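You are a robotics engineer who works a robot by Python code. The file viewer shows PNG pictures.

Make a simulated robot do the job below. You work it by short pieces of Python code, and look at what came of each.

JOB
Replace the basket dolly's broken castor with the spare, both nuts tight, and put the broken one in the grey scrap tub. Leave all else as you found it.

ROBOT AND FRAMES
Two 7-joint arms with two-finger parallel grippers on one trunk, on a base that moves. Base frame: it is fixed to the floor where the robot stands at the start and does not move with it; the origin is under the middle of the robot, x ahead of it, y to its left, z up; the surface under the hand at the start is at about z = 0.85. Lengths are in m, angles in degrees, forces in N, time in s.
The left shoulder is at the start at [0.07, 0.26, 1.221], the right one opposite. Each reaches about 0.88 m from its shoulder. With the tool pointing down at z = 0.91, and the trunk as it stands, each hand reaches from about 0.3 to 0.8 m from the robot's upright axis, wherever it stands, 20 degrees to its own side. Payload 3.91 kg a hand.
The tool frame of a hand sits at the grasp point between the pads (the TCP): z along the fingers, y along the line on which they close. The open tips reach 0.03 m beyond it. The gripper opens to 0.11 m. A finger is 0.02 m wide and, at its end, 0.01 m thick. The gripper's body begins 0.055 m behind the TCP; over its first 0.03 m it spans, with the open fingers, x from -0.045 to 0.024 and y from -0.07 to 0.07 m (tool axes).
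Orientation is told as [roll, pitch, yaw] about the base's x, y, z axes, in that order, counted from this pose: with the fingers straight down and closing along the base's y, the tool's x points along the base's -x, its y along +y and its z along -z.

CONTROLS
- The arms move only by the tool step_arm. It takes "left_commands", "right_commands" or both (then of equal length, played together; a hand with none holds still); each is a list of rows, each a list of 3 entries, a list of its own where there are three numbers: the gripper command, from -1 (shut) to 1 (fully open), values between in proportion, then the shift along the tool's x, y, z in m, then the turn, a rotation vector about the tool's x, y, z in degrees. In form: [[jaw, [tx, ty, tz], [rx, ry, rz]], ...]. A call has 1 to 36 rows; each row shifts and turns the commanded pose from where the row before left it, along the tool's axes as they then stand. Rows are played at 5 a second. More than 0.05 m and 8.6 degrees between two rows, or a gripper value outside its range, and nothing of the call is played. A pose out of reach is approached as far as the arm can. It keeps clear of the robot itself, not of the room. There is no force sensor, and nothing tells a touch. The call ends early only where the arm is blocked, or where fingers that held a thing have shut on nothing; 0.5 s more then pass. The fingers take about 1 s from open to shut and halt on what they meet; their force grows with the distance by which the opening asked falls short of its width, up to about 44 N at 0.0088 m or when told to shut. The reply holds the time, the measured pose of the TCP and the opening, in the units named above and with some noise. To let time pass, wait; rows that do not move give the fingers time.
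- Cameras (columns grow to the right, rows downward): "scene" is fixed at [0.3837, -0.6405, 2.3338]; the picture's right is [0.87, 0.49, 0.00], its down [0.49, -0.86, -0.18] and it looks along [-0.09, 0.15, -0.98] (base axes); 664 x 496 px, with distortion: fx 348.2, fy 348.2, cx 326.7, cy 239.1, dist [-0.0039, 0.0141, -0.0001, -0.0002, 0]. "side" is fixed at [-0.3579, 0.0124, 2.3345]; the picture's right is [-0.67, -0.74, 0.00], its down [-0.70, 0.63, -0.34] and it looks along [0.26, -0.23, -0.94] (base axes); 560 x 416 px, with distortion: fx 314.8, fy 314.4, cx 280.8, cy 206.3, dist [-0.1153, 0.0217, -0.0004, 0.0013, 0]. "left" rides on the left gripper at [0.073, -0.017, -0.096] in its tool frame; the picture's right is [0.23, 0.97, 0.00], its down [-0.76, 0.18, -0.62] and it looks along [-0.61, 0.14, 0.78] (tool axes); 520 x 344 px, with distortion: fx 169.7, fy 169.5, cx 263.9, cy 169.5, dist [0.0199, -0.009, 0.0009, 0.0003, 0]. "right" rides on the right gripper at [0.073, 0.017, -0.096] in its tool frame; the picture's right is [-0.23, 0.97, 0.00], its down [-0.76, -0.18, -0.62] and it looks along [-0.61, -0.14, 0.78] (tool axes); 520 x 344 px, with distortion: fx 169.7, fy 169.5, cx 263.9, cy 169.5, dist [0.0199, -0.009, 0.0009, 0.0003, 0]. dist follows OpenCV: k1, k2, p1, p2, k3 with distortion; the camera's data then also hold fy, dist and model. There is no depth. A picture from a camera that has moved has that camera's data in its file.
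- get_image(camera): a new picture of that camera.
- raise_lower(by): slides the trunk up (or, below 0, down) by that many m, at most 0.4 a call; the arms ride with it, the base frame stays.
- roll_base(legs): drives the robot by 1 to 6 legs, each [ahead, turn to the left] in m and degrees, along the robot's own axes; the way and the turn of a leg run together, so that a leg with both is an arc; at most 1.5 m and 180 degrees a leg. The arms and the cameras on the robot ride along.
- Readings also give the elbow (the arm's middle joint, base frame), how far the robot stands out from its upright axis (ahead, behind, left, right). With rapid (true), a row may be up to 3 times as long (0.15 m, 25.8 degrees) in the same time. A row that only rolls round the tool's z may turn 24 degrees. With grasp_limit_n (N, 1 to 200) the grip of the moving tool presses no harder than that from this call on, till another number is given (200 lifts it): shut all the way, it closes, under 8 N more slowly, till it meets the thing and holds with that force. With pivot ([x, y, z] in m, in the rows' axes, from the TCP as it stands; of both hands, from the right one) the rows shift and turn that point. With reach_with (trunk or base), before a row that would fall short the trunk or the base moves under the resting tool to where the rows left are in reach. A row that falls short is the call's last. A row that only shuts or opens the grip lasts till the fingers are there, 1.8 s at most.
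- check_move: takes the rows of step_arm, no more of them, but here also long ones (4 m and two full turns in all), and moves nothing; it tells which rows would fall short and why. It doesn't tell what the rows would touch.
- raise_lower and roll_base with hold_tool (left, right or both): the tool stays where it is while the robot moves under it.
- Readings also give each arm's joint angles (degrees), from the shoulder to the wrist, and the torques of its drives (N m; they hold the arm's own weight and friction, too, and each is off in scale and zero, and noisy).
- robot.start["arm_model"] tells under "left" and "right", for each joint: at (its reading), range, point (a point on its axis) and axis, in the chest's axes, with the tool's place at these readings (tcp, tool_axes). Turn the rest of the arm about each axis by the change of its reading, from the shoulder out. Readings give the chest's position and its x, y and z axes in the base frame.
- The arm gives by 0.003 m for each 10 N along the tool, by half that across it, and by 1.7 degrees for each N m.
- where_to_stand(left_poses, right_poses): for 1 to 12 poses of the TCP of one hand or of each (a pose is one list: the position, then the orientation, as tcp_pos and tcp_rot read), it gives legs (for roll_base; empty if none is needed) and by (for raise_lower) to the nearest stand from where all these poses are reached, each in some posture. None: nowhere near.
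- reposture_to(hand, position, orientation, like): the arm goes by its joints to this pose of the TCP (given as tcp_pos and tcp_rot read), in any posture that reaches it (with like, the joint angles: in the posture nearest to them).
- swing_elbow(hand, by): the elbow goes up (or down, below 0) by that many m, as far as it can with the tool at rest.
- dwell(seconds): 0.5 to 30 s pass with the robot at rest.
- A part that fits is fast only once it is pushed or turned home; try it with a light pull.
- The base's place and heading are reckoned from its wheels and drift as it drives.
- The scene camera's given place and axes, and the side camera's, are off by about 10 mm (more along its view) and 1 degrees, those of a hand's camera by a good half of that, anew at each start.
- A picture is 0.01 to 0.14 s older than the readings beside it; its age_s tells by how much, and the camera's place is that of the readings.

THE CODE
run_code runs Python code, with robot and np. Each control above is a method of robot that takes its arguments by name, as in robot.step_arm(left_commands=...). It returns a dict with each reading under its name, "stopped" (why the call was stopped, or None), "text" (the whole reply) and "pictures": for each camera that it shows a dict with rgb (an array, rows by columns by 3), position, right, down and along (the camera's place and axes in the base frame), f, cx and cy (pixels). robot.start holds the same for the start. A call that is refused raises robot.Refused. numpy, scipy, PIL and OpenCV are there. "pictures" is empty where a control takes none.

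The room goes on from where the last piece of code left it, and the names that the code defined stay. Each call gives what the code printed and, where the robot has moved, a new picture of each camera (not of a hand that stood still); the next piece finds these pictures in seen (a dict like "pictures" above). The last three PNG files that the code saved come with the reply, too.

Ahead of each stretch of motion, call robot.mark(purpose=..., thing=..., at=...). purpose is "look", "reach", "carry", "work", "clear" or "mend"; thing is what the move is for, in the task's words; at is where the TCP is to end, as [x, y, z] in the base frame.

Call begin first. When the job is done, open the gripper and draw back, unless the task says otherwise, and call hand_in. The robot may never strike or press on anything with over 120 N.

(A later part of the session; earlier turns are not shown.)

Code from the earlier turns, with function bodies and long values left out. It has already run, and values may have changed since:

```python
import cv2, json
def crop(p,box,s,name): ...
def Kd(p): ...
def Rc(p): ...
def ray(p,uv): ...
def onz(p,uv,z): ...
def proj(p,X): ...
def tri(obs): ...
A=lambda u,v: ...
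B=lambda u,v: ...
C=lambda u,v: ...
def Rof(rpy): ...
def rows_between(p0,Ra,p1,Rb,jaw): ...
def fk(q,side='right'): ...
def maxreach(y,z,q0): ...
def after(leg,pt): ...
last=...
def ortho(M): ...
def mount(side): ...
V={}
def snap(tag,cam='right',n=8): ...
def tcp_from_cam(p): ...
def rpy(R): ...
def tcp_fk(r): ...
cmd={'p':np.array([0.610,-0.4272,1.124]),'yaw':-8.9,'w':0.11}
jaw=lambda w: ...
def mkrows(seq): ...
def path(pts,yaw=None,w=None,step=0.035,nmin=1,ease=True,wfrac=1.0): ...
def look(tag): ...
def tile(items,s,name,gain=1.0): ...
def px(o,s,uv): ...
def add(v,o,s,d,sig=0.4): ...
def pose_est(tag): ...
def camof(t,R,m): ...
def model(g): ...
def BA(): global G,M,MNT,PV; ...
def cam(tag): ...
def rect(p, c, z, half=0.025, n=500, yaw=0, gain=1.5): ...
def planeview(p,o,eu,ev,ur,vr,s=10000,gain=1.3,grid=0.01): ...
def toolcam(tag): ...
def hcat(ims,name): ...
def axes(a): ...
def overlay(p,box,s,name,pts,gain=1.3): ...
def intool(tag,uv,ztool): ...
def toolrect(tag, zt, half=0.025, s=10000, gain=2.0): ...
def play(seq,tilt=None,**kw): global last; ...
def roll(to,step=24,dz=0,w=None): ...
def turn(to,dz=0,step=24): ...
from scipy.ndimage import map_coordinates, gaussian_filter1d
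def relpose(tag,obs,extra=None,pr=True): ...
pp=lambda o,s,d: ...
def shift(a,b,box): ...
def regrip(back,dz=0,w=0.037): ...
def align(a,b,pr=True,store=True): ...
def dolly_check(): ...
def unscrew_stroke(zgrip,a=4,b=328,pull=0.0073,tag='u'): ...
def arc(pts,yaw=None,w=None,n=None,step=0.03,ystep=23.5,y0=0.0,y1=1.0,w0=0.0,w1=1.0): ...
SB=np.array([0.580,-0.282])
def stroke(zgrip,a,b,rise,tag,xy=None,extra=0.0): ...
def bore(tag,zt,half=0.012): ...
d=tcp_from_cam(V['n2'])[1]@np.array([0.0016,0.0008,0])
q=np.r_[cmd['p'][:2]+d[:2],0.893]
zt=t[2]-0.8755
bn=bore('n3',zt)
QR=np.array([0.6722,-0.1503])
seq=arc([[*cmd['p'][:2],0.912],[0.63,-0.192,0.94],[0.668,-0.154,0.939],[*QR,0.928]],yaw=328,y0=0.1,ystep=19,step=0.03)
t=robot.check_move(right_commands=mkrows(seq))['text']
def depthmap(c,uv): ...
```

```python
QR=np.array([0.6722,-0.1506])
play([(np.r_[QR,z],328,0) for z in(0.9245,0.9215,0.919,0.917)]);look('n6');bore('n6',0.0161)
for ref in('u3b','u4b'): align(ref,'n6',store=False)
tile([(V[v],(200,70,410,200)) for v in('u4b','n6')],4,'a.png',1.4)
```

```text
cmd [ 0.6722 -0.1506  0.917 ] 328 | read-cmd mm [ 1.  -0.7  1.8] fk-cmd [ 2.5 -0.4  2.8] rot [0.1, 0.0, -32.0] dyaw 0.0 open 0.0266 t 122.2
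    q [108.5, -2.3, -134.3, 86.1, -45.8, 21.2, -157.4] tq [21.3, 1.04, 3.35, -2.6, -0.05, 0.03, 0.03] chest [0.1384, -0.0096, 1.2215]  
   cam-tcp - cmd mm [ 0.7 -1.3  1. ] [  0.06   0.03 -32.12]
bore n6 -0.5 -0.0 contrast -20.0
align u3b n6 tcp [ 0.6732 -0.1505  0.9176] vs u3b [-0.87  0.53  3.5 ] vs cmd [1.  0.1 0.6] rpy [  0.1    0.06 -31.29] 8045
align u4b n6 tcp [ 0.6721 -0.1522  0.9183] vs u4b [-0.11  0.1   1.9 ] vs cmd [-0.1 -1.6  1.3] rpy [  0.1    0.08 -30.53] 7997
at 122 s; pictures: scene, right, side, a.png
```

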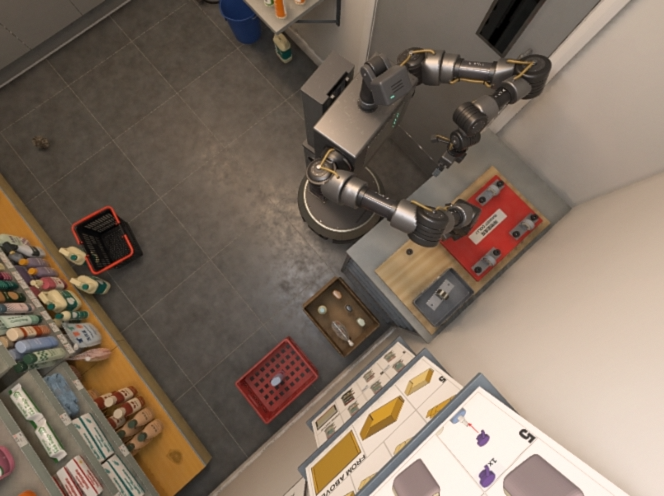

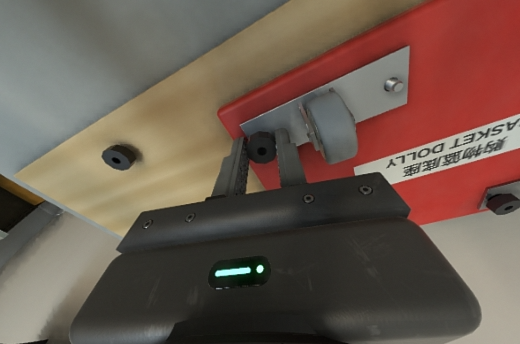

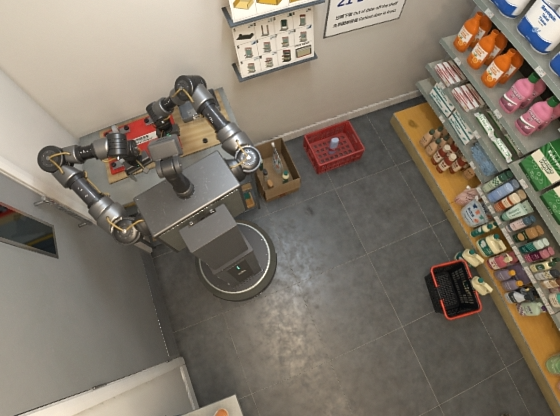

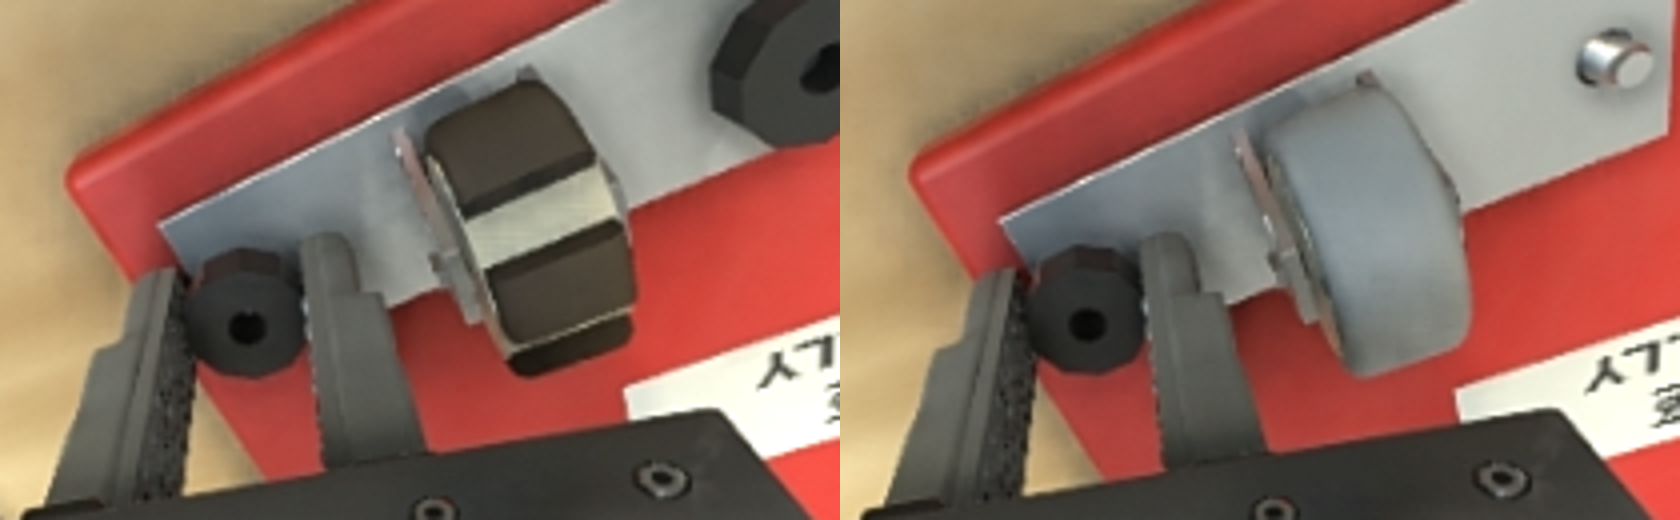

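```python
robot.mark(purpose='work',thing="right nut",at=[*QR,0.912])
ys_=[316,304]+list(range(280,27,-24))+[16,4]
play([(np.r_[QR,0.917-0.002*(328-y)/324],y,0) for y in ys_]);look('n7');bore('n7',0.0163)
for ref in('g5','u3a','u4a','u5a'): bore(ref,0.0163);align(ref,'n7',store=False)
dolly_check()
tile([(V[v],(200,70,410,200)) for v in('u5a','n7')],4,'a.png',1.4)
```

```text
cmd [ 0.6722 -0.1506  0.915 ] 4 | read-cmd mm [ 1.2 -0.5  2.3] fk-cmd [ 0.2 -1.   2.4] rot [-0.2, -0.2, 4.2] dyaw 0.2 open 0.0266 t 125.6
    q [94.8, 4.7, -107.4, 80.6, -74.0, 7.2, 153.1] tq [21.59, 0.19, 5.75, -0.71, 0.05, -0.1, 0.1] chest [0.1373, -0.0099, 1.2211]  
   cam-tcp - cmd mm [ 1.8 -2.   1.3] [-0.19 -0.22  4.16]
bore n7 -0.6 -0.1 contrast -18.0
bore g5 1.1 0.2 contrast -13.0
align g5 n7 tcp [ 0.6715 -0.1508  0.9172] vs g5 [-1.37  0.24  2.32] vs cmd [-0.7 -0.2  2.2] rpy [-0.19 -0.21  5.52] 3886
bore u3a -0.7 -0.4 contrast -18.0
align u3a n7 tcp [ 0.6714 -0.1508  0.9172] vs u3a [-1.18  0.29  4.42] vs cmd [-0.8 -0.2  2.2] rpy [-0.2  -0.22  5.49] 3911
bore u4a -1.4 -0.3 contrast -19.0
align u4a n7 tcp [ 0.6725 -0.1513  0.9174] vs u4a [-0.2   0.24  2.24] vs cmd [ 0.3 -0.7  2.4] rpy [-0.19 -0.23  5.27] 3842
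bore u5a -2.2 -0.4 contrast -20.0
align u5a n7 tcp [ 0.6719 -0.1516  0.9173] vs u5a [-0.02  0.39  2.67] vs cmd [-0.3 -1.   2.3] rpy [-0.18 -0.23  5.62] 3915
dolly (array([-0.0311, -0.626 ]), 0.99) dolly (array([ 0.1422, -0.2354]), 0.99)
at 126 s; pictures: scene, right, side, a.png
```

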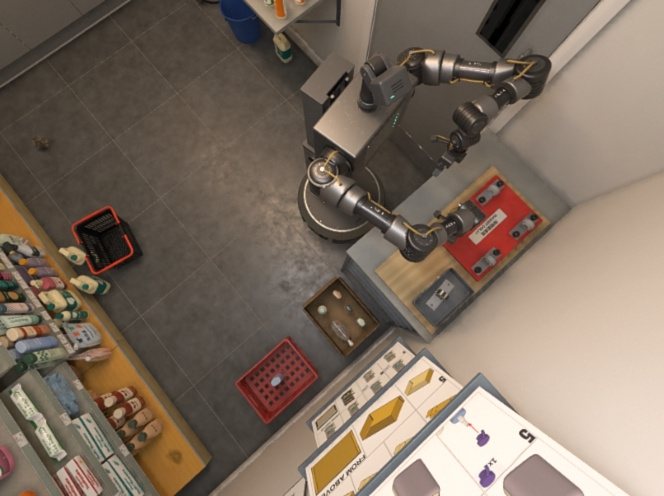

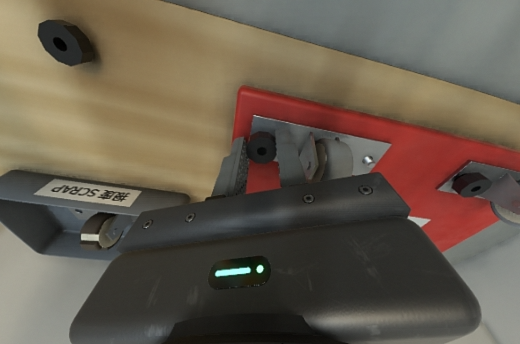

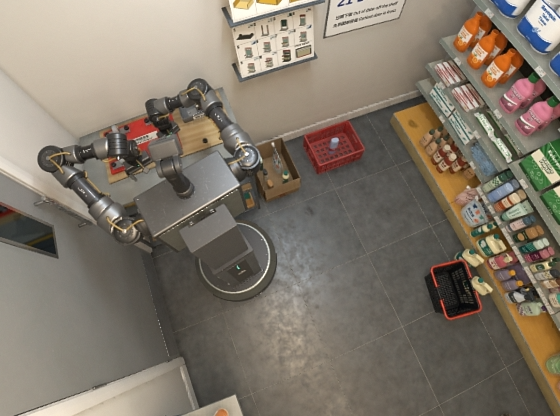

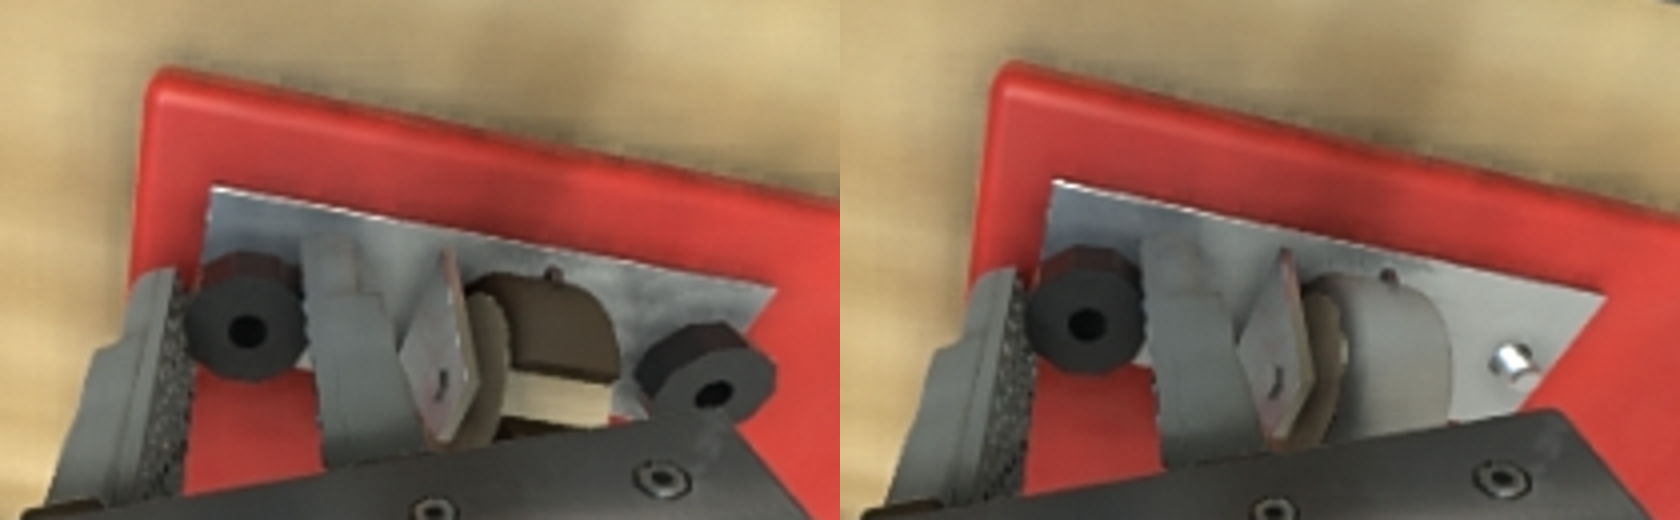

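```python
play([(np.r_[QR,0.919],4,0),(np.r_[QR,0.9225],4,0)]);look('n8');bore('n8',0.0163);align('n7','n8',store=False);dolly_check()
```

```text
cmd [ 0.6722 -0.1506  0.9225] 4 | read-cmd mm [ 1.2 -0.5 -5.2] fk-cmd [ 1.4 -0.3 -4.7] rot [-0.1, -0.1, 4.0] dyaw 0.0 open 0.0266 t 126.3
    q [96.4, 4.4, -110.1, 81.6, -71.5, 8.9, 154.5] tq [30.44, 0.47, 8.71, -1.78, -0.16, -0.03, 0.12] chest [0.1397, -0.0092, 1.2209]  
   cam-tcp - cmd mm [ 1.8 -2.1 -6.1] [-0.14 -0.15  4.12]
bore n8 -0.6 -0.0 contrast -18.0
align n7 n8 tcp [ 0.674  -0.1528  0.9164] vs n7 [-0.01 -0.11  0.08] vs cmd [ 1.8 -2.2 -6.1] rpy [-0.12 -0.16  2.8 ] 3827
dolly (array([ 0.0973, -0.6627]), 0.99) dolly (array([ 0.1159, -0.2372]), 0.99)
at 126 s; pictures: scene, side
```

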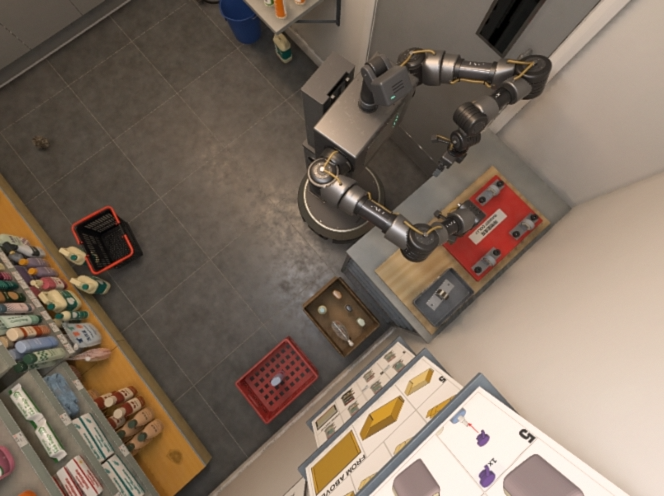

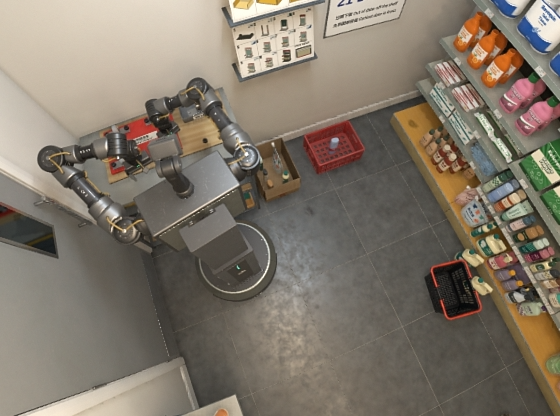

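```python
play([(np.r_[QR,0.9185],4,0)])
QR=np.array([0.6724,-0.1506])
stroke(0.9172,328,4,-0.0015,'y2',xy=QR);bore('y2b',0.0163)
stroke(0.9162,328,4,-0.0015,'y3');bore('y3b',0.0163)
align('u3a','y2b');align('u3a','y3b');dolly_check()
hcat([toolrect(v,0.0163,s=8000,gain=2.5) for v in('y2a','y2b','y3a','y3b')],'a.png')
```

```text
cmd [ 0.6722 -0.1506  0.9185] 4 | read-cmd mm [ 1.2 -0.5 -1.2] fk-cmd [ 1.6 -0.8 -0.5] rot [-0.2, -0.1, 4.0] dyaw 0.0 open 0.0266 t 126.8
    q [96.3, 4.3, -110.1, 81.2, -71.5, 8.8, 154.2] tq [26.87, 0.26, 7.37, -2.26, 0.11, -0.23, 0.05] chest [0.1381, -0.0096, 1.2211]  
cmd [ 0.6724 -0.1506  0.9172] 328 | read-cmd mm [ 1.7 -0.9 -0.2] fk-cmd [0.8 0.1 0.2] rot [0.0, -0.1, -31.7] dyaw 0.3 open 0.0265 t 131.0
    q [108.5, -2.4, -134.5, 86.3, -45.6, 21.0, -157.5] tq [23.34, 2.15, 4.76, -2.7, 0.06, -0.02, 0.14] chest [0.138, -0.0092, 1.2208]  
   cam-tcp - cmd mm [ 1.4 -1.3 -1. ] [  0.05   0.02 -31.81]
cmd [ 0.6724 -0.1506  0.9157] 4.0 | read-cmd mm [ 2.1 -0.6 -0.7] fk-cmd [ 0.8 -0.6  0.4] rot [0.1, 0.1, 4.1] dyaw 0.1 open 0.0265 t 134.3
    q [94.6, 4.8, -107.4, 80.3, -73.9, 7.4, 152.9] tq [21.43, 0.06, 5.74, 0.08, -0.57, 0.51, 0.11] chest [0.138, -0.0088, 1.2213]  
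   cam-tcp - cmd mm [ 0.6 -0.7 -0.9] [0.07 0.14 3.96]
rise mm -2.0
bore y2b -0.8 -0.2 contrast -18.0
cmd [ 0.6724 -0.1506  0.9162] 328 | read-cmd mm [-0.2 -1.3 -1. ] fk-cmd [-0.4  0.7 -0.7] rot [0.2, 0.0, -32.0] dyaw 0.0 open 0.0263 t 138.5
    q [107.3, -1.5, -132.3, 86.1, -48.0, 19.9, -158.4] tq [23.51, 1.71, 5.29, -2.5, 0.2, -0.03, 0.1] chest [0.138, -0.0092, 1.2207]  
   cam-tcp - cmd mm [ 0.2 -0.8 -1.9] [  0.21   0.12 -32.01]
cmd [ 0.6724 -0.1506  0.9147] 4.0 | read-cmd mm [ 0.3 -1.4  0.4] fk-cmd [-0.  -0.7 -1.3] rot [-0.2, 0.0, 4.0] dyaw 0.0 open 0.0263 t 141.7
    q [95.4, 4.3, -109.4, 80.7, -72.3, 8.3, 153.8] tq [24.5, -0.98, 7.04, -1.8, 0.45, -0.24, 0.09] chest [0.138, -0.0096, 1.2208]  
   cam-tcp - cmd mm [ 0.2 -0.4 -1.3] [-0.06  0.11  3.93]
rise mm -0.1
bore y3b -2.5 -0.3 contrast -16.0
align u3a y2b tcp [ 0.6717 -0.1509  0.9156] vs u3a [-0.88  0.26  2.8 ] vs cmd [-0.7 -0.3 -0.1] rpy [0.06 0.12 4.28] 3909
align u3a y3b tcp [ 0.6709 -0.1511  0.9132] vs u3a [-1.77  0.08  0.42] vs cmd [-1.5 -0.5 -1.5] rpy [-0.06  0.09  5.91] 3900
dolly (array([-0.1081, -0.5686]), 0.99) dolly (array([-0.002 , -0.2263]), 0.99)
at 142 s; pictures: scene, right, side, a.png
```

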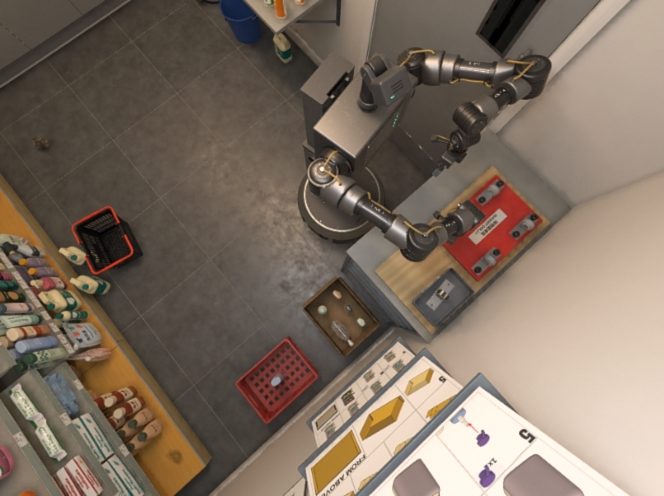

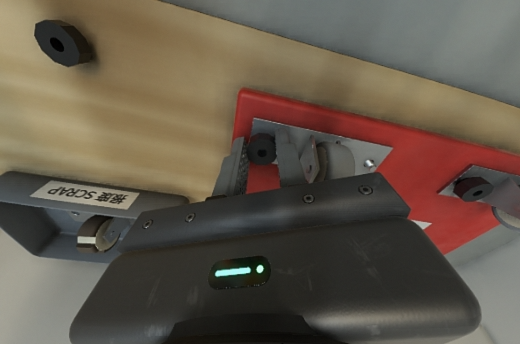

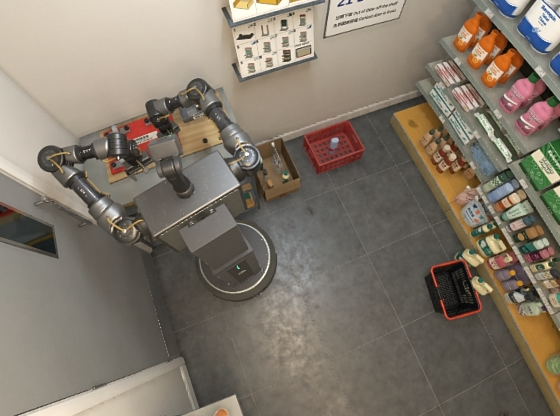

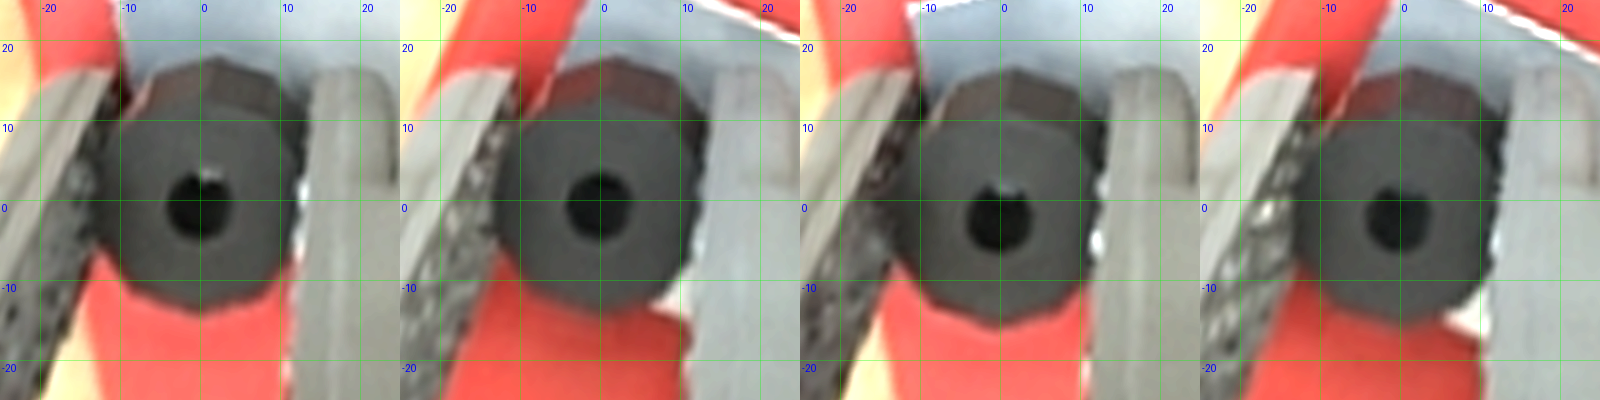

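```python
QR=np.array([0.6728,-0.1506])
stroke(0.916,328,4,-0.0015,'y4',xy=QR);bore('y4b',0.0163)
def level(ref,tag):
    t,R=align(ref,tag,pr=False,store=False);t0,R0_=PV[ref] if ref in PV else tcp_from_cam(V[ref])
    b0=bore(ref,0.0163);b=bore(tag,0.0163);X0=t0+R0_@b0
    c=camof(t,R,MNT)['position'];r=t+R@b-c;k=((X0-c)[:2]@r[:2])/(r[:2]@r[:2]);X=c+k*r
    print('nut',tag,'vs',ref,((X-X0)*1e3).round(2),'hand',((t-t0)*1e3).round(2));return (X-X0)[2]
for a,b in[('g1','g5'),('g1','u3a'),('g1','u4a'),('g1','u5a'),('g1','n7'),('g1','y2b'),('g1','y3b'),('g1','y4b'),('g5','y4b')]:level(a,b)
dolly_check()
```

```text
cmd [ 0.6728 -0.1506  0.916 ] 328 | read-cmd mm [ 0.8 -1.3 -0.5] fk-cmd [ 0.5 -0.5 -0.6] rot [0.1, -0.2, -31.7] dyaw 0.3 open 0.0262 t 146.1
    q [108.2, -2.3, -134.3, 86.3, -45.8, 20.7, -157.6] tq [23.57, 2.48, 4.29, -2.85, -0.26, -0.06, 0.11] chest [0.1386, -0.01, 1.2206]  
   cam-tcp - cmd mm [-0.2  0.5 -1.9] [  0.06   0.04 -31.75]
cmd [ 0.6728 -0.1506  0.9145] 4.0 | read-cmd mm [ 0.2 -1.3 -0.4] fk-cmd [ 0.8 -0.3  0.1] rot [-0.1, 0.1, 4.0] dyaw 0.0 open 0.0262 t 149.4
    q [95.4, 4.4, -109.4, 80.7, -72.2, 8.3, 153.8] tq [24.23, -0.03, 6.63, -1.39, 0.1, -0.15, 0.1] chest [0.1388, -0.0086, 1.2219]  
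   cam-tcp - cmd mm [ 0.5 -1.7 -2.1] [-0.09  0.16  3.9 ]
rise mm -1.4
bore y4b -1.9 -0.2 contrast -14.0
bore g1 -0.8 -0.3 contrast -14.0
bore g5 1.1 0.2 contrast -13.0
nut g5 vs g1 [-0.15 -0.83  0.93] hand [ 0.31 -0.69  3.37]
bore g1 -0.8 -0.3 contrast -14.0
bore u3a -0.7 -0.4 contrast -18.0
nut u3a vs g1 [-0.18 -0.98  1.63] hand [-0.03 -0.66  1.57]
bore g1 -0.8 -0.3 contrast -14.0
bore u4a -1.4 -0.3 contrast -19.0
nut u4a vs g1 [-0.18 -0.99  2.75] hand [-0.85 -0.85  2.91]
bore g1 -0.8 -0.3 contrast -14.0
bore u5a -2.2 -0.4 contrast -20.0
nut u5a vs g1 [-0.17 -0.93  3.89] hand [-1.08 -0.83  3.08]
bore g1 -0.8 -0.3 contrast -14.0
bore n7 -0.6 -0.1 contrast -18.0
nut n7 vs g1 [-0.14 -0.87  3.44] hand [-1.03 -0.63  5.11]
bore g1 -0.8 -0.3 contrast -14.0
bore y2b -0.8 -0.2 contrast -18.0
nut y2b vs g1 [-0.17 -0.93  2.35] hand [-0.75 -0.72  3.41]
bore g1 -0.8 -0.3 contrast -14.0
bore y3b -2.5 -0.3 contrast -16.0
nut y3b vs g1 [-0.13 -0.86  1.35] hand [-1.64 -0.84  1.17]
bore g1 -0.8 -0.3 contrast -14.0
bore y4b -1.9 -0.2 contrast -14.0
nut y4b vs g1 [-0.17 -0.91  0.93] hand [-1.43 -0.8   1.35]
bore g5 1.1 0.2 contrast -13.0
bore y4b -1.9 -0.2 contrast -14.0
nut y4b vs g5 [0.01 0.06 0.34] hand [-1.77  0.08 -1.45]
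dolly (array([-0.0802, -0.7461]), 0.99) dolly (array([ 0.0895, -0.244 ]), 0.99)
at 149 s; pictures: scene, side
```

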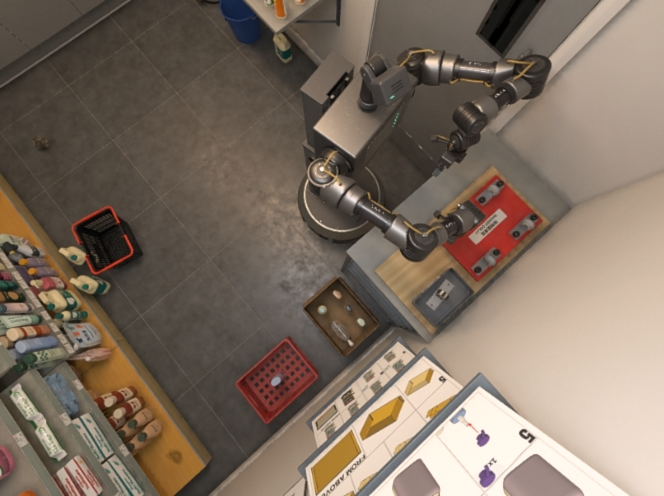

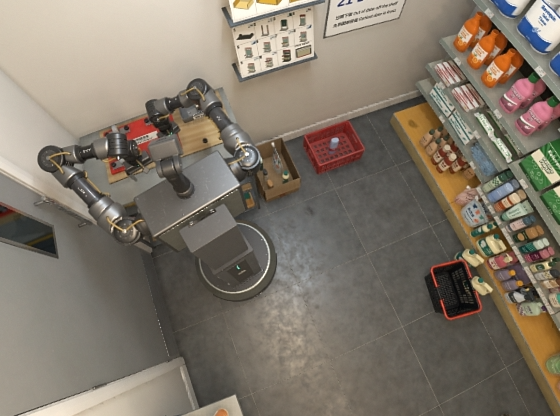

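```python
def rewind(zgrip,a,xy=None):
    w=0.037;p1=cmd['p'].copy();y=cmd['yaw'];n=int(np.ceil(abs(y-a)/24));pg=np.r_[p1[:2] if xy is None else xy,zgrip]
    play([(p1,y,w)]+[(p1+(pg-p1)*i/n,y+(a-y)*i/n,w) for i in range(1,n+1)]+[(pg,a,0)])
rewind(0.9152,328,xy=[0.673,-0.1506]);look('y5a')
turn(256,dz=-0.0003)
while cmd['yaw']>4.1 and last['right_joint torques'][6]<0.24:
    turn(max(4,cmd['yaw']-24),dz=-0.0001)
look('y5b');dolly_check()
hcat([toolrect(v,0.0163,s=12000,gain=2.5) for v in('y5a','y5b')],'a.png')
```

```text
cmd [ 0.673  -0.1506  0.9152] 328 | read-cmd mm [ 0.9 -1.2 -0.4] fk-cmd [1.4 0.3 0.6] rot [0.1, 0.0, -31.8] dyaw 0.2 open 0.0263 t 153.8
    q [107.5, -1.7, -133.0, 86.0, -47.4, 20.1, -158.3] tq [23.59, 1.65, 4.01, -2.11, -0.51, 0.25, 0.15] chest [0.1393, -0.0082, 1.2217]  
   cam-tcp - cmd mm [-1.  -0.8 -1.8] [  0.19   0.2  -32.01]
cmd [ 0.673  -0.1506  0.9149] 256.0 | read-cmd mm [ 1.3 -1.  -0.3] fk-cmd [-0.  -0.8  0.1] rot [0.1, 0.0, -104.1] dyaw -0.1 open 0.0263 t 154.9
    q [100.9, 2.3, -119.8, 83.2, -62.0, 14.0, -93.3] tq [22.85, 1.58, 5.04, -1.04, -1.1, 0.7, 0.11] chest [0.138, -0.0095, 1.2218]  
cmd [ 0.673  -0.1506  0.9148] 232.0 | read-cmd mm [ 1.4 -1.1 -0.3] fk-cmd [ 0.5 -1.   0.5] rot [0.1, 0.1, -128.0] dyaw 0.0 open 0.0263 t 155.6
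    q [98.7, 3.3, -115.5, 82.1, -66.3, 11.8, -71.5] tq [23.2, 1.27, 5.81, -0.86, -0.71, 0.42, 0.13] chest [0.1379, -0.0095, 1.2218]  
cmd [ 0.673  -0.1506  0.9147] 208.0 | read-cmd mm [ 0.6 -1.  -1.2] fk-cmd [ 0.9 -1.  -0.7] rot [0.1, 0.0, -152.1] dyaw -0.1 open 0.0263 t 156.3
    q [96.8, 3.8, -112.2, 81.2, -69.5, 9.9, -49.1] tq [21.68, 0.03, 5.89, -0.32, -0.32, 0.44, 0.14] chest [0.1388, -0.0103, 1.2219]  
cmd [ 0.673  -0.1506  0.9146] 184.0 | read-cmd mm [ 0.7 -1.2 -1.2] fk-cmd [ 1.7 -0.5 -0.7] rot [0.1, 0.0, -175.5] dyaw 0.5 open 0.0263 t 157.0
    q [96.6, 4.0, -111.5, 81.1, -70.2, 9.6, -25.8] tq [22.54, -0.1, 6.16, -0.38, -0.62, 0.5, 0.39] chest [0.1394, -0.0093, 1.2206]  
   cam-tcp - cmd mm [ 1.8 -1.4 -1.6] [   0.09    0.09 -175.7 ]
dolly (array([-0.129 , -0.7796]), 0.99) dolly (array([ 0.0224, -0.2085]), 0.99)
at 157 s; pictures: scene, right, side, a.png
```

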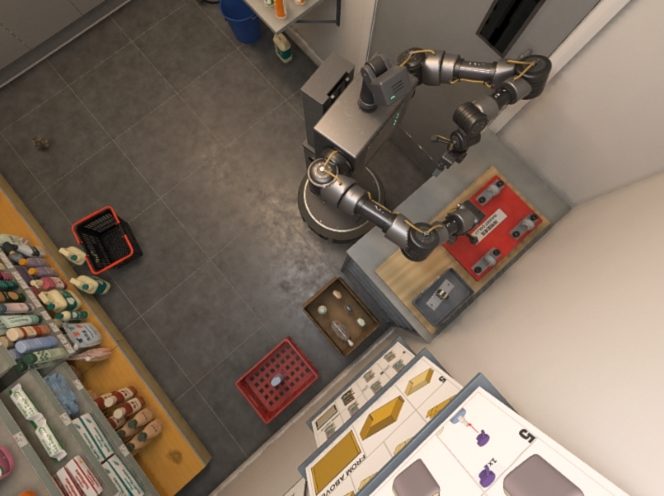

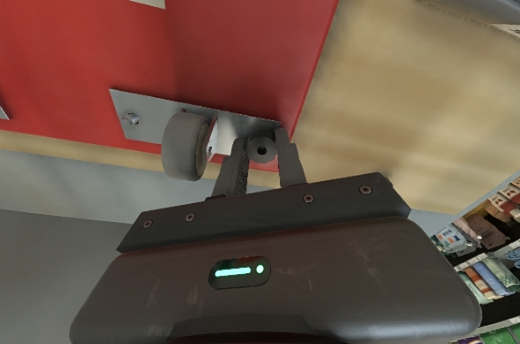

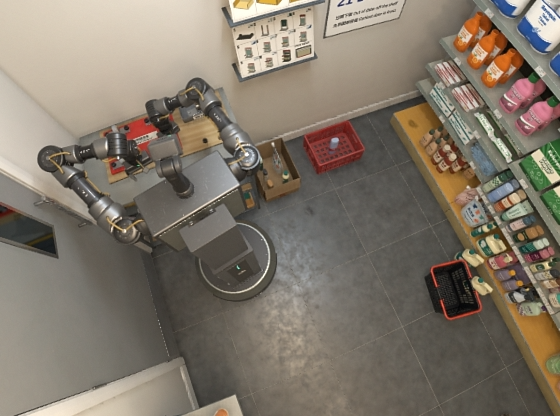

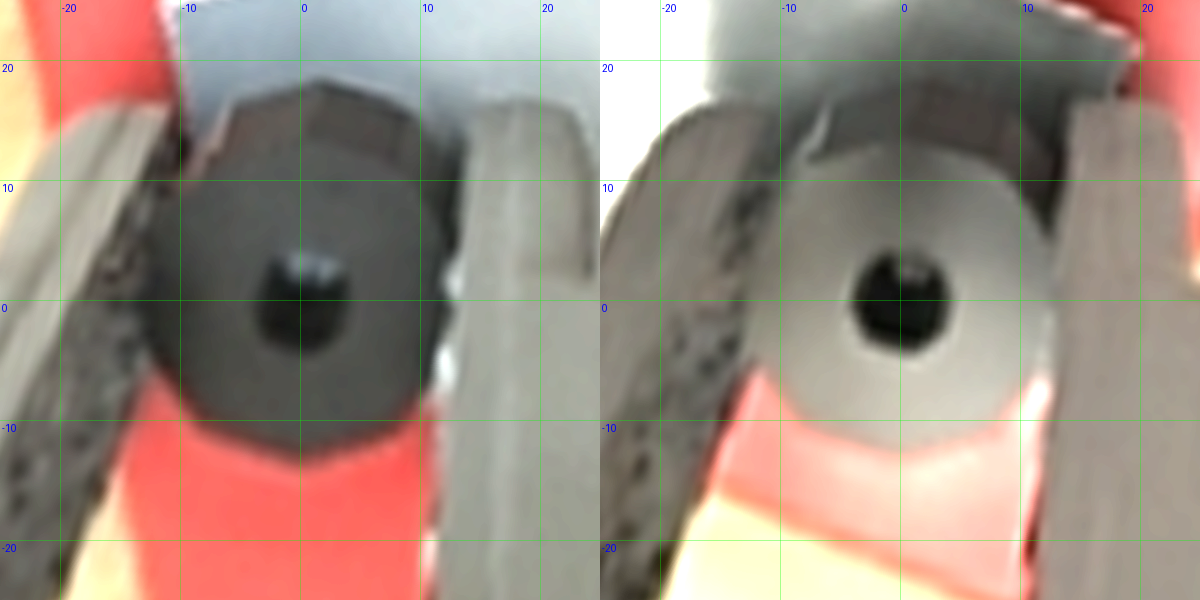

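```python
def nutang(tag):
    b=bore(tag,0.0163);a=np.radians(np.arange(125,236,1.0));r=np.arange(0.0105,0.0155,0.00005)
    X=b+np.stack(np.broadcast_arrays(r[None]*np.cos(a)[:,None],r[None]*np.sin(a)[:,None],0*r[None]),-1)
    uv=proj(toolcam(tag),X.reshape(-1,3)).reshape(len(a),len(r),2).astype(np.float32)
    I=cv2.remap(V[tag]['rgb'][...,0].astype(np.float32),uv[...,0],uv[...,1],cv2.INTER_CUBIC)
    g=np.maximum(np.gradient(gaussian_filter1d(I,4,axis=1),axis=1),0)**3;e=(g*r).sum(1)/g.sum(1)
    c=np.linalg.lstsq(np.c_[np.ones(len(a)),np.cos(a),np.sin(a),np.cos(10*a),np.sin(10*a)],e,rcond=None)[0]
    ang=np.degrees(np.arctan2(c[4],c[3]))/10;print('  nut angle in hand',tag,round(ang,1),'amp',round(np.hypot(c[3],c[4])*1e3,2));return ang
for v in('g1','g3','y5a','y5b'):nutang(v)
for i in range(2):
    turn(cmd['yaw']-8);look('z%d'%i);nutang('z%d'%i)
    if last['right_joint torques'][6]>0.95:break
dolly_check()
hcat([toolrect(v,0.0163,s=10000,gain=2.) for v in('y5b','z0','z%d'%i)],'a.png')
```

```text
bore g1 -0.8 -0.3 contrast -14.0
  nut angle in hand g1 -0.5 amp 0.25
bore g3 0.1 -0.0 contrast -39.0
  nut angle in hand g3 8.1 amp 0.24
bore y5a -0.8 -0.0 contrast -14.0
  nut angle in hand y5a 0.8 amp 0.22
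bore y5b -0.1 0.1 contrast -37.0
  nut angle in hand y5b 2.0 amp 0.24
cmd [ 0.673  -0.1506  0.9146] 176.0 | read-cmd mm [ 0.8 -1.2 -1.5] fk-cmd [1.2 0.1 0.2] rot [0.1, 0.2, 176.5] dyaw 0.5 open 0.0265 t 157.6
    q [95.9, 4.3, -110.1, 81.0, -71.4, 8.7, -18.4] tq [23.65, 0.19, 6.7, -1.5, -0.08, 0.1, 0.55] chest [0.1392, -0.0089, 1.2212]  
   cam-tcp - cmd mm [-0.8 -0.8 -1.2] [  0.09   0.06 176.63]
bore z0 1.0 -0.0 contrast -36.0
  nut angle in hand z0 -5.6 amp 0.28
cmd [ 0.673  -0.1506  0.9146] 168.0 | read-cmd mm [ 0.4 -1.  -1.5] fk-cmd [ 0.1 -1.   0.3] rot [-0.1, -0.1, 168.7] dyaw 0.7 open 0.0264 t 158.2
    q [96.9, 3.9, -112.4, 81.4, -69.3, 10.0, -9.6] tq [24.24, 0.59, 6.41, -2.37, -0.04, -0.24, 0.35] chest [0.1383, -0.0096, 1.2227]  
   cam-tcp - cmd mm [-1.7 -0.2 -1.8] [  0.04   0.08 168.48]
bore z1 1.1 -0.1 contrast -25.0
  nut angle in hand z1 -13.8 amp 0.26
dolly (array([-0.1408, -0.5642]), 0.99) dolly (array([ 0.0852, -0.2631]), 0.99)
at 158 s; pictures: scene, right, side, a.png
```

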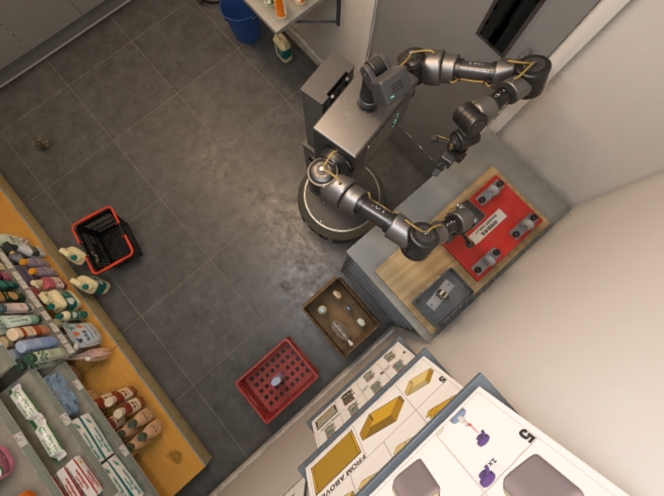

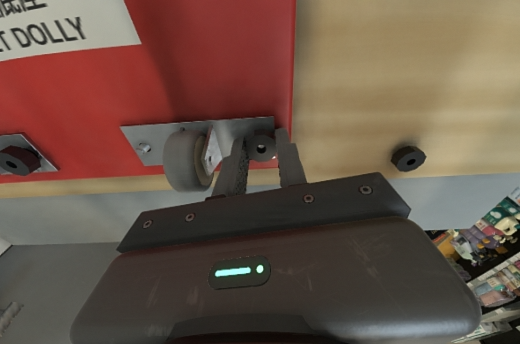

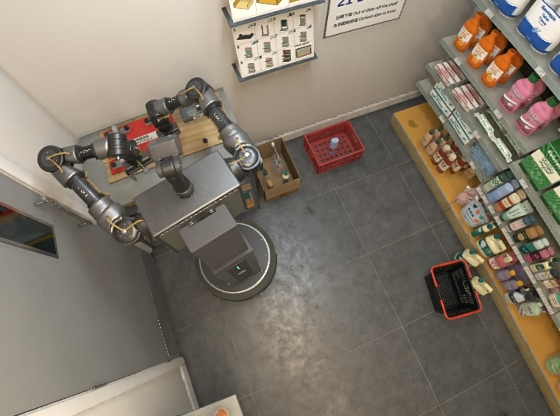

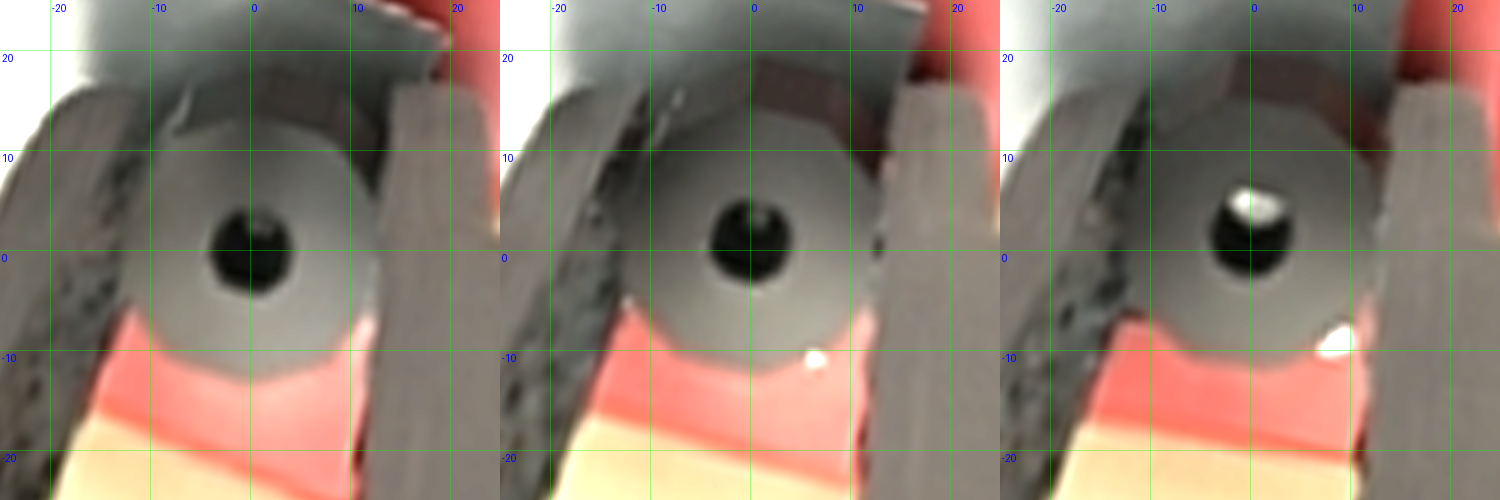

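```python
level('g3','y5b');a4=nutang('p4')
robot.mark(purpose='clear',thing="right nut",at=cmd['p'].tolist())
play([(cmd['p'],cmd['yaw'],0.038)])
robot.mark(purpose='reach',thing="left nut",at=[*SB,0.8925])
yb=round(136-a4+108,1);SB2=np.array([0.5795,-0.282])
seq=arc([[*cmd['p'][:2],0.936],[0.65,-0.18,0.947],[0.60,-0.255,0.937],[*SB2,0.915]],yaw=yb,y0=0.15,ystep=16,step=0.035)
t=robot.check_move(right_commands=mkrows(seq))['text'];print(len(seq),t,[p.round(3).tolist() for p,_,_ in seq])
if t.startswith('every'):
    p0=cmd['p'].copy();up=[(np.r_[p0[:2],0.924],cmd['yaw'],0.038),(np.r_[p0[:2],0.936],cmd['yaw'],0.038)]
    cmd['p']=up[-1][0];seq=up+arc([[0.662,-0.165,0.947],[0.60,-0.255,0.938],[*SB2,0.915]],yaw=yb,ystep=8.5,step=0.035);cmd['p']=p0
    play(seq);look('o1');zt=pose_est('o1')[0][2]-0.8752;bn=bore('o1',zt);toolrect('o1',zt,s=15000).save('a.png')
```

```text
bore g3 0.1 -0.0 contrast -39.0
bore y5b -0.1 0.1 contrast -37.0
nut y5b vs g3 [ 0.09  0.55 -0.51] hand [1.06 0.58 0.84]
bore p4 0.9 0.1 contrast -36.0
  nut angle in hand p4 6.2 amp 0.25
cmd [ 0.673  -0.1506  0.9146] 168.0 | read-cmd mm [ 0.8 -1.  -1.8] fk-cmd [ 0.2 -0.8 -0.2] rot [0.0, -0.1, 168.1] dyaw 0.1 open 0.0376 t 158.8
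    q [96.8, 3.9, -112.3, 81.3, -69.4, 10.0, -9.1] tq [23.99, 0.27, 6.54, -1.44, -0.13, -0.11, 0.11] chest [0.1386, -0.0096, 1.2227]  
8 every row is in reach [[0.673, -0.151, 0.93], [0.668, -0.157, 0.942], [0.648, -0.183, 0.947], [0.63, -0.21, 0.945], [0.613, -0.236, 0.941], [0.598, -0.258, 0.936], [0.586, -0.273, 0.924], [0.58, -0.282, 0.915]]
cmd [ 0.5795 -0.282   0.915 ] 237.8 | read-cmd mm [ 1.6 -0.6 -2. ] fk-cmd [-0.4 -0.8 -1.1] rot [0.3, 0.0, -121.9] dyaw 0.3 open 0.0376 t 161.5
    q [104.4, 25.3, -122.8, 112.2, -60.8, 2.2, -73.3] tq [21.2, -1.44, 5.74, -1.03, 0.04, -0.1, 0.11] chest [0.1379, -0.0096, 1.2216]  
   cam-tcp - cmd mm [-1.7 -1.3 -2.1] [   0.28    0.06 -121.91]
bore o1 1.2 1.9 contrast -44.0
at 162 s; pictures: scene, right, side, a.png
```

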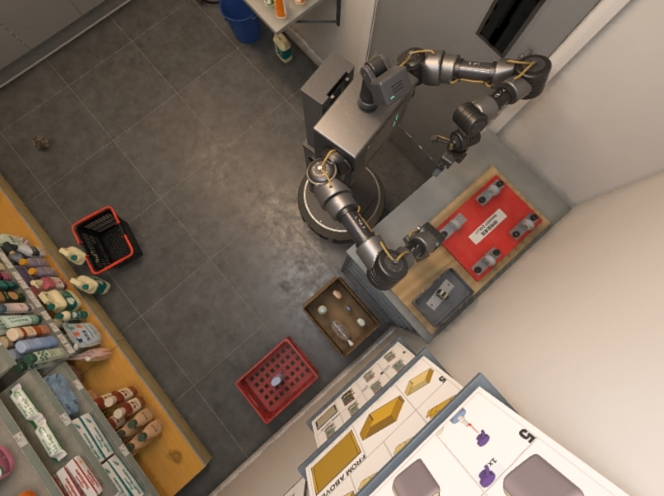

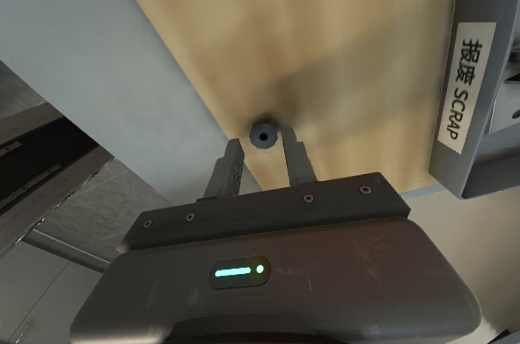

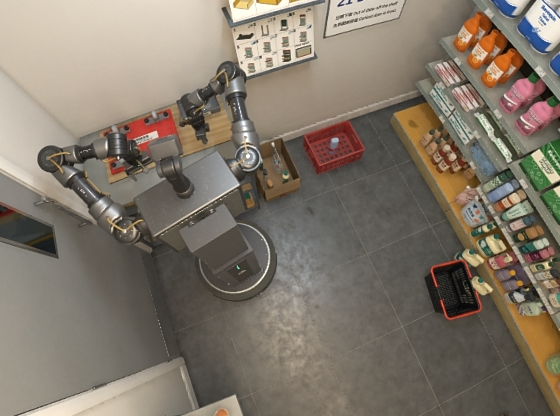

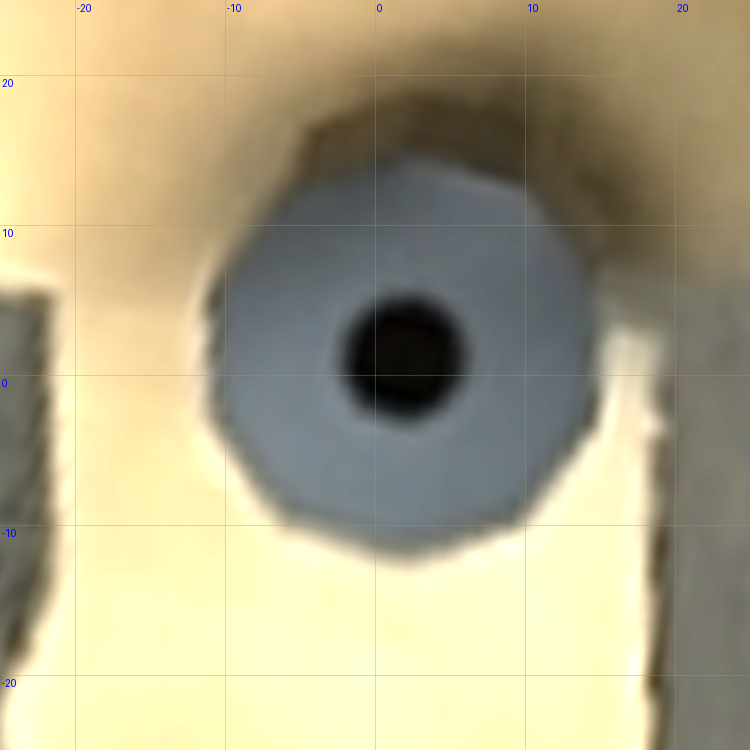

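```python
d=tcp_from_cam(V['o1'])[1]@bn;q=np.r_[cmd['p'][:2]+0.7*d[:2],0.893]
play(path([q],w=0.034,step=0.012));look('o2');zt=pose_est('o2')[0][2]-0.8752;print(zt);bn=bore('o2',zt)
```

```text
cmd [ 0.5812 -0.282   0.893 ] 237.8 | read-cmd mm [ 0.6 -0.3 -0.7] fk-cmd [-0.3 -0.3 -1.2] rot [0.2, -0.1, -122.0] dyaw 0.2 open 0.035 t 162.6
    q [101.6, 24.7, -123.5, 110.2, -59.8, 0.3, -74.5] tq [21.56, -0.41, 5.54, -0.26, 0.03, -0.13, 0.04] chest [0.138, -0.0093, 1.2215]  
   cam-tcp - cmd mm [-0.8 -0.1 -2.4] [   0.27   -0.04 -122.08]
0.01635597379436282
bore o2 -0.2 0.4 contrast -26.0
at 163 s; pictures: scene, right, side
```

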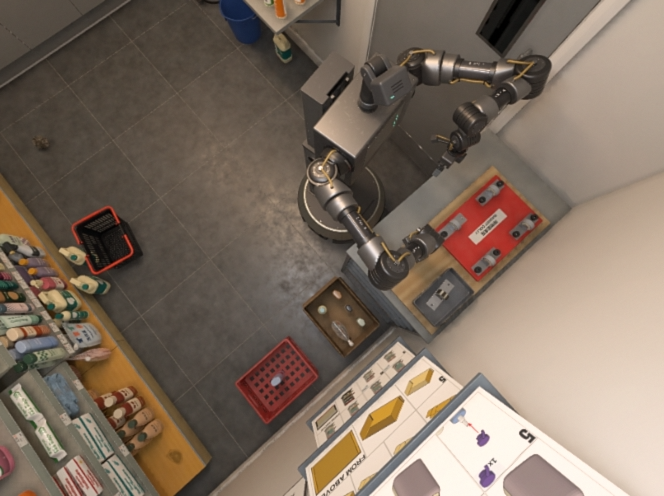

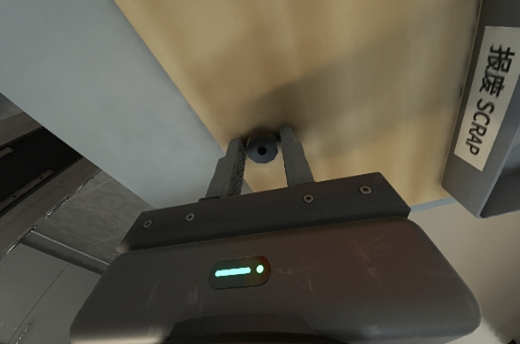

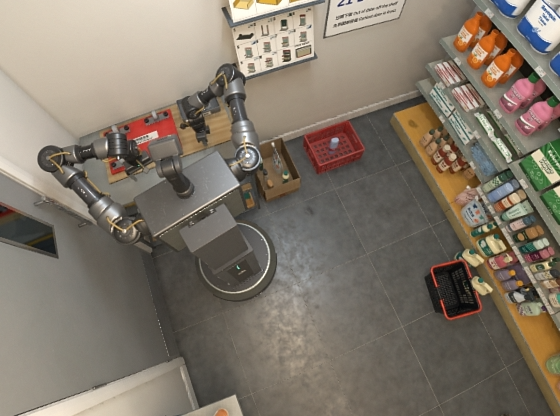

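```python
play([(cmd['p'],cmd['yaw'],0)]);look('o3');bore('o3',0.0163)
QL=np.array([0.7125,-0.0462])
robot.mark(purpose='carry',thing="left nut",at=[*QL,0.917])
seq=arc([[*cmd['p'][:2],0.908],[0.595,-0.25,0.938],[0.638,-0.13,0.972],[0.685,-0.054,0.972],[0.711,-0.0464,0.946],[*QL,0.928]],yaw=316,ystep=8.4,step=0.04)
t=robot.check_move(right_commands=mkrows(seq))['text'];print(len(seq),t)
def depthmap(c,uv):
    K,d=Kd(c);n=cv2.undistortPoints(uv[:,None,:].astype(float),K,d)[:,0];r=np.c_[n,np.ones(len(n))]@Rc(c);o=c['position']
    at=lambda z:o+r*((z-o[2])/np.minimum(r[:,2],-1e-3))[:,None]
    ex,ey=axes(G['ba']);ob=np.array([G['bx'],G['by'],0])
    X=at(0.877);a=(X-ob)@ex;b=(X-ob)@ey;ok=(a>-.047)&(a<.17)&(b>-.092)&(b<.23)
    for z in np.arange(0.88,0.937,0.005):
        Y=at(z);ok&=~((abs((Y-ob)@ex)<.031)&(abs((Y-ob)@ey)<(.022 if z>0.897 else .076)))
        ok&=~((abs((Y-ob)@ex)<.031)&(abs((Y-ob)@ey-0.234)<.022))
    Y=at(0.892);nl=np.linalg.norm((Y-ob-ey*0.178)[:,:2],axis=1)<.018;X[nl]=Y[nl]
    return X,ok
if t.startswith('every'):
    play(seq);look('o4');bore('o4',0.0163)
    for ref in('w4','x2b','x3b','x4b'): bore(ref,0.0163);align(ref,'o4',store=False)
    tile([(V[v],(160,70,370,200)) for v in('x4b','o4')],4,'a.png',1.4)
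```

```text
cmd [ 0.5812 -0.282   0.893 ] 237.8 | read-cmd mm [ 0.2 -0.3 -1. ] fk-cmd [-0.9 -0.2 -1.3] rot [0.2, -0.1, -122.0] dyaw 0.2 open 0.0262 t 163.4
    q [101.6, 24.7, -123.5, 110.3, -59.8, 0.3, -74.4] tq [21.9, -1.1, 5.98, -0.29, 0.0, 0.0, 0.07] chest [0.138, -0.0095, 1.2215]  
   cam-tcp - cmd mm [-1.1  0.  -2.7] [   0.27   -0.04 -122.09]
bore o3 0.2 -0.0 contrast -21.0
13 every row is in reach
cmd [ 0.7125 -0.0462  0.928 ] 316.0 | read-cmd mm [ 0.2  0.4 -0.9] fk-cmd [ 0.9 -0.8 -0.8] rot [0.2, -0.3, -43.7] dyaw 0.3 open 0.0262 t 166.4
    q [103.3, -17.7, -130.7, 61.4, -54.2, 31.0, -150.4] tq [24.22, 2.55, 3.61, -3.76, 0.03, -0.09, 0.13] chest [0.1379, -0.0094, 1.2211]  
   cam-tcp - cmd mm [-0.  -0.9 -2.5] [  0.24  -0.2  -43.84]
bore o4 -0.1 -0.0 contrast -22.0
bore w4 0.3 -0.0 contrast -16.0
align w4 o4 tcp [ 0.7117 -0.0461  0.9282] vs w4 [-0.26  0.33 12.94] vs cmd [-0.8  0.1  0.2] rpy [  0.27   0.09 -44.09] 10690
bore x2b -1.3 -0.0 contrast -19.0
align x2b o4 tcp [ 0.7136 -0.0459  0.9269] vs x2b [ 0.95 -1.11 11.7 ] vs cmd [ 1.1  0.3 -1.1] rpy [  0.28   0.24 -43.78] 10453
bore x3b 1.0 -0.0 contrast -19.0
align x3b o4 tcp [ 0.7132 -0.0471  0.9266] vs x3b [-0.58  0.49 10.04] vs cmd [ 0.7 -0.9 -1.4] rpy [  0.29   0.13 -43.55] 10705
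bore x4b 1.3 0.1 contrast -20.0
align x4b o4 tcp [ 0.7137 -0.0468  0.9271] vs x4b [-0.54  0.55  8.39] vs cmd [ 1.2 -0.6 -0.9] rpy [  0.17   0.1  -44.03] 10537
at 166 s; pictures: scene, right, side, a.png
```

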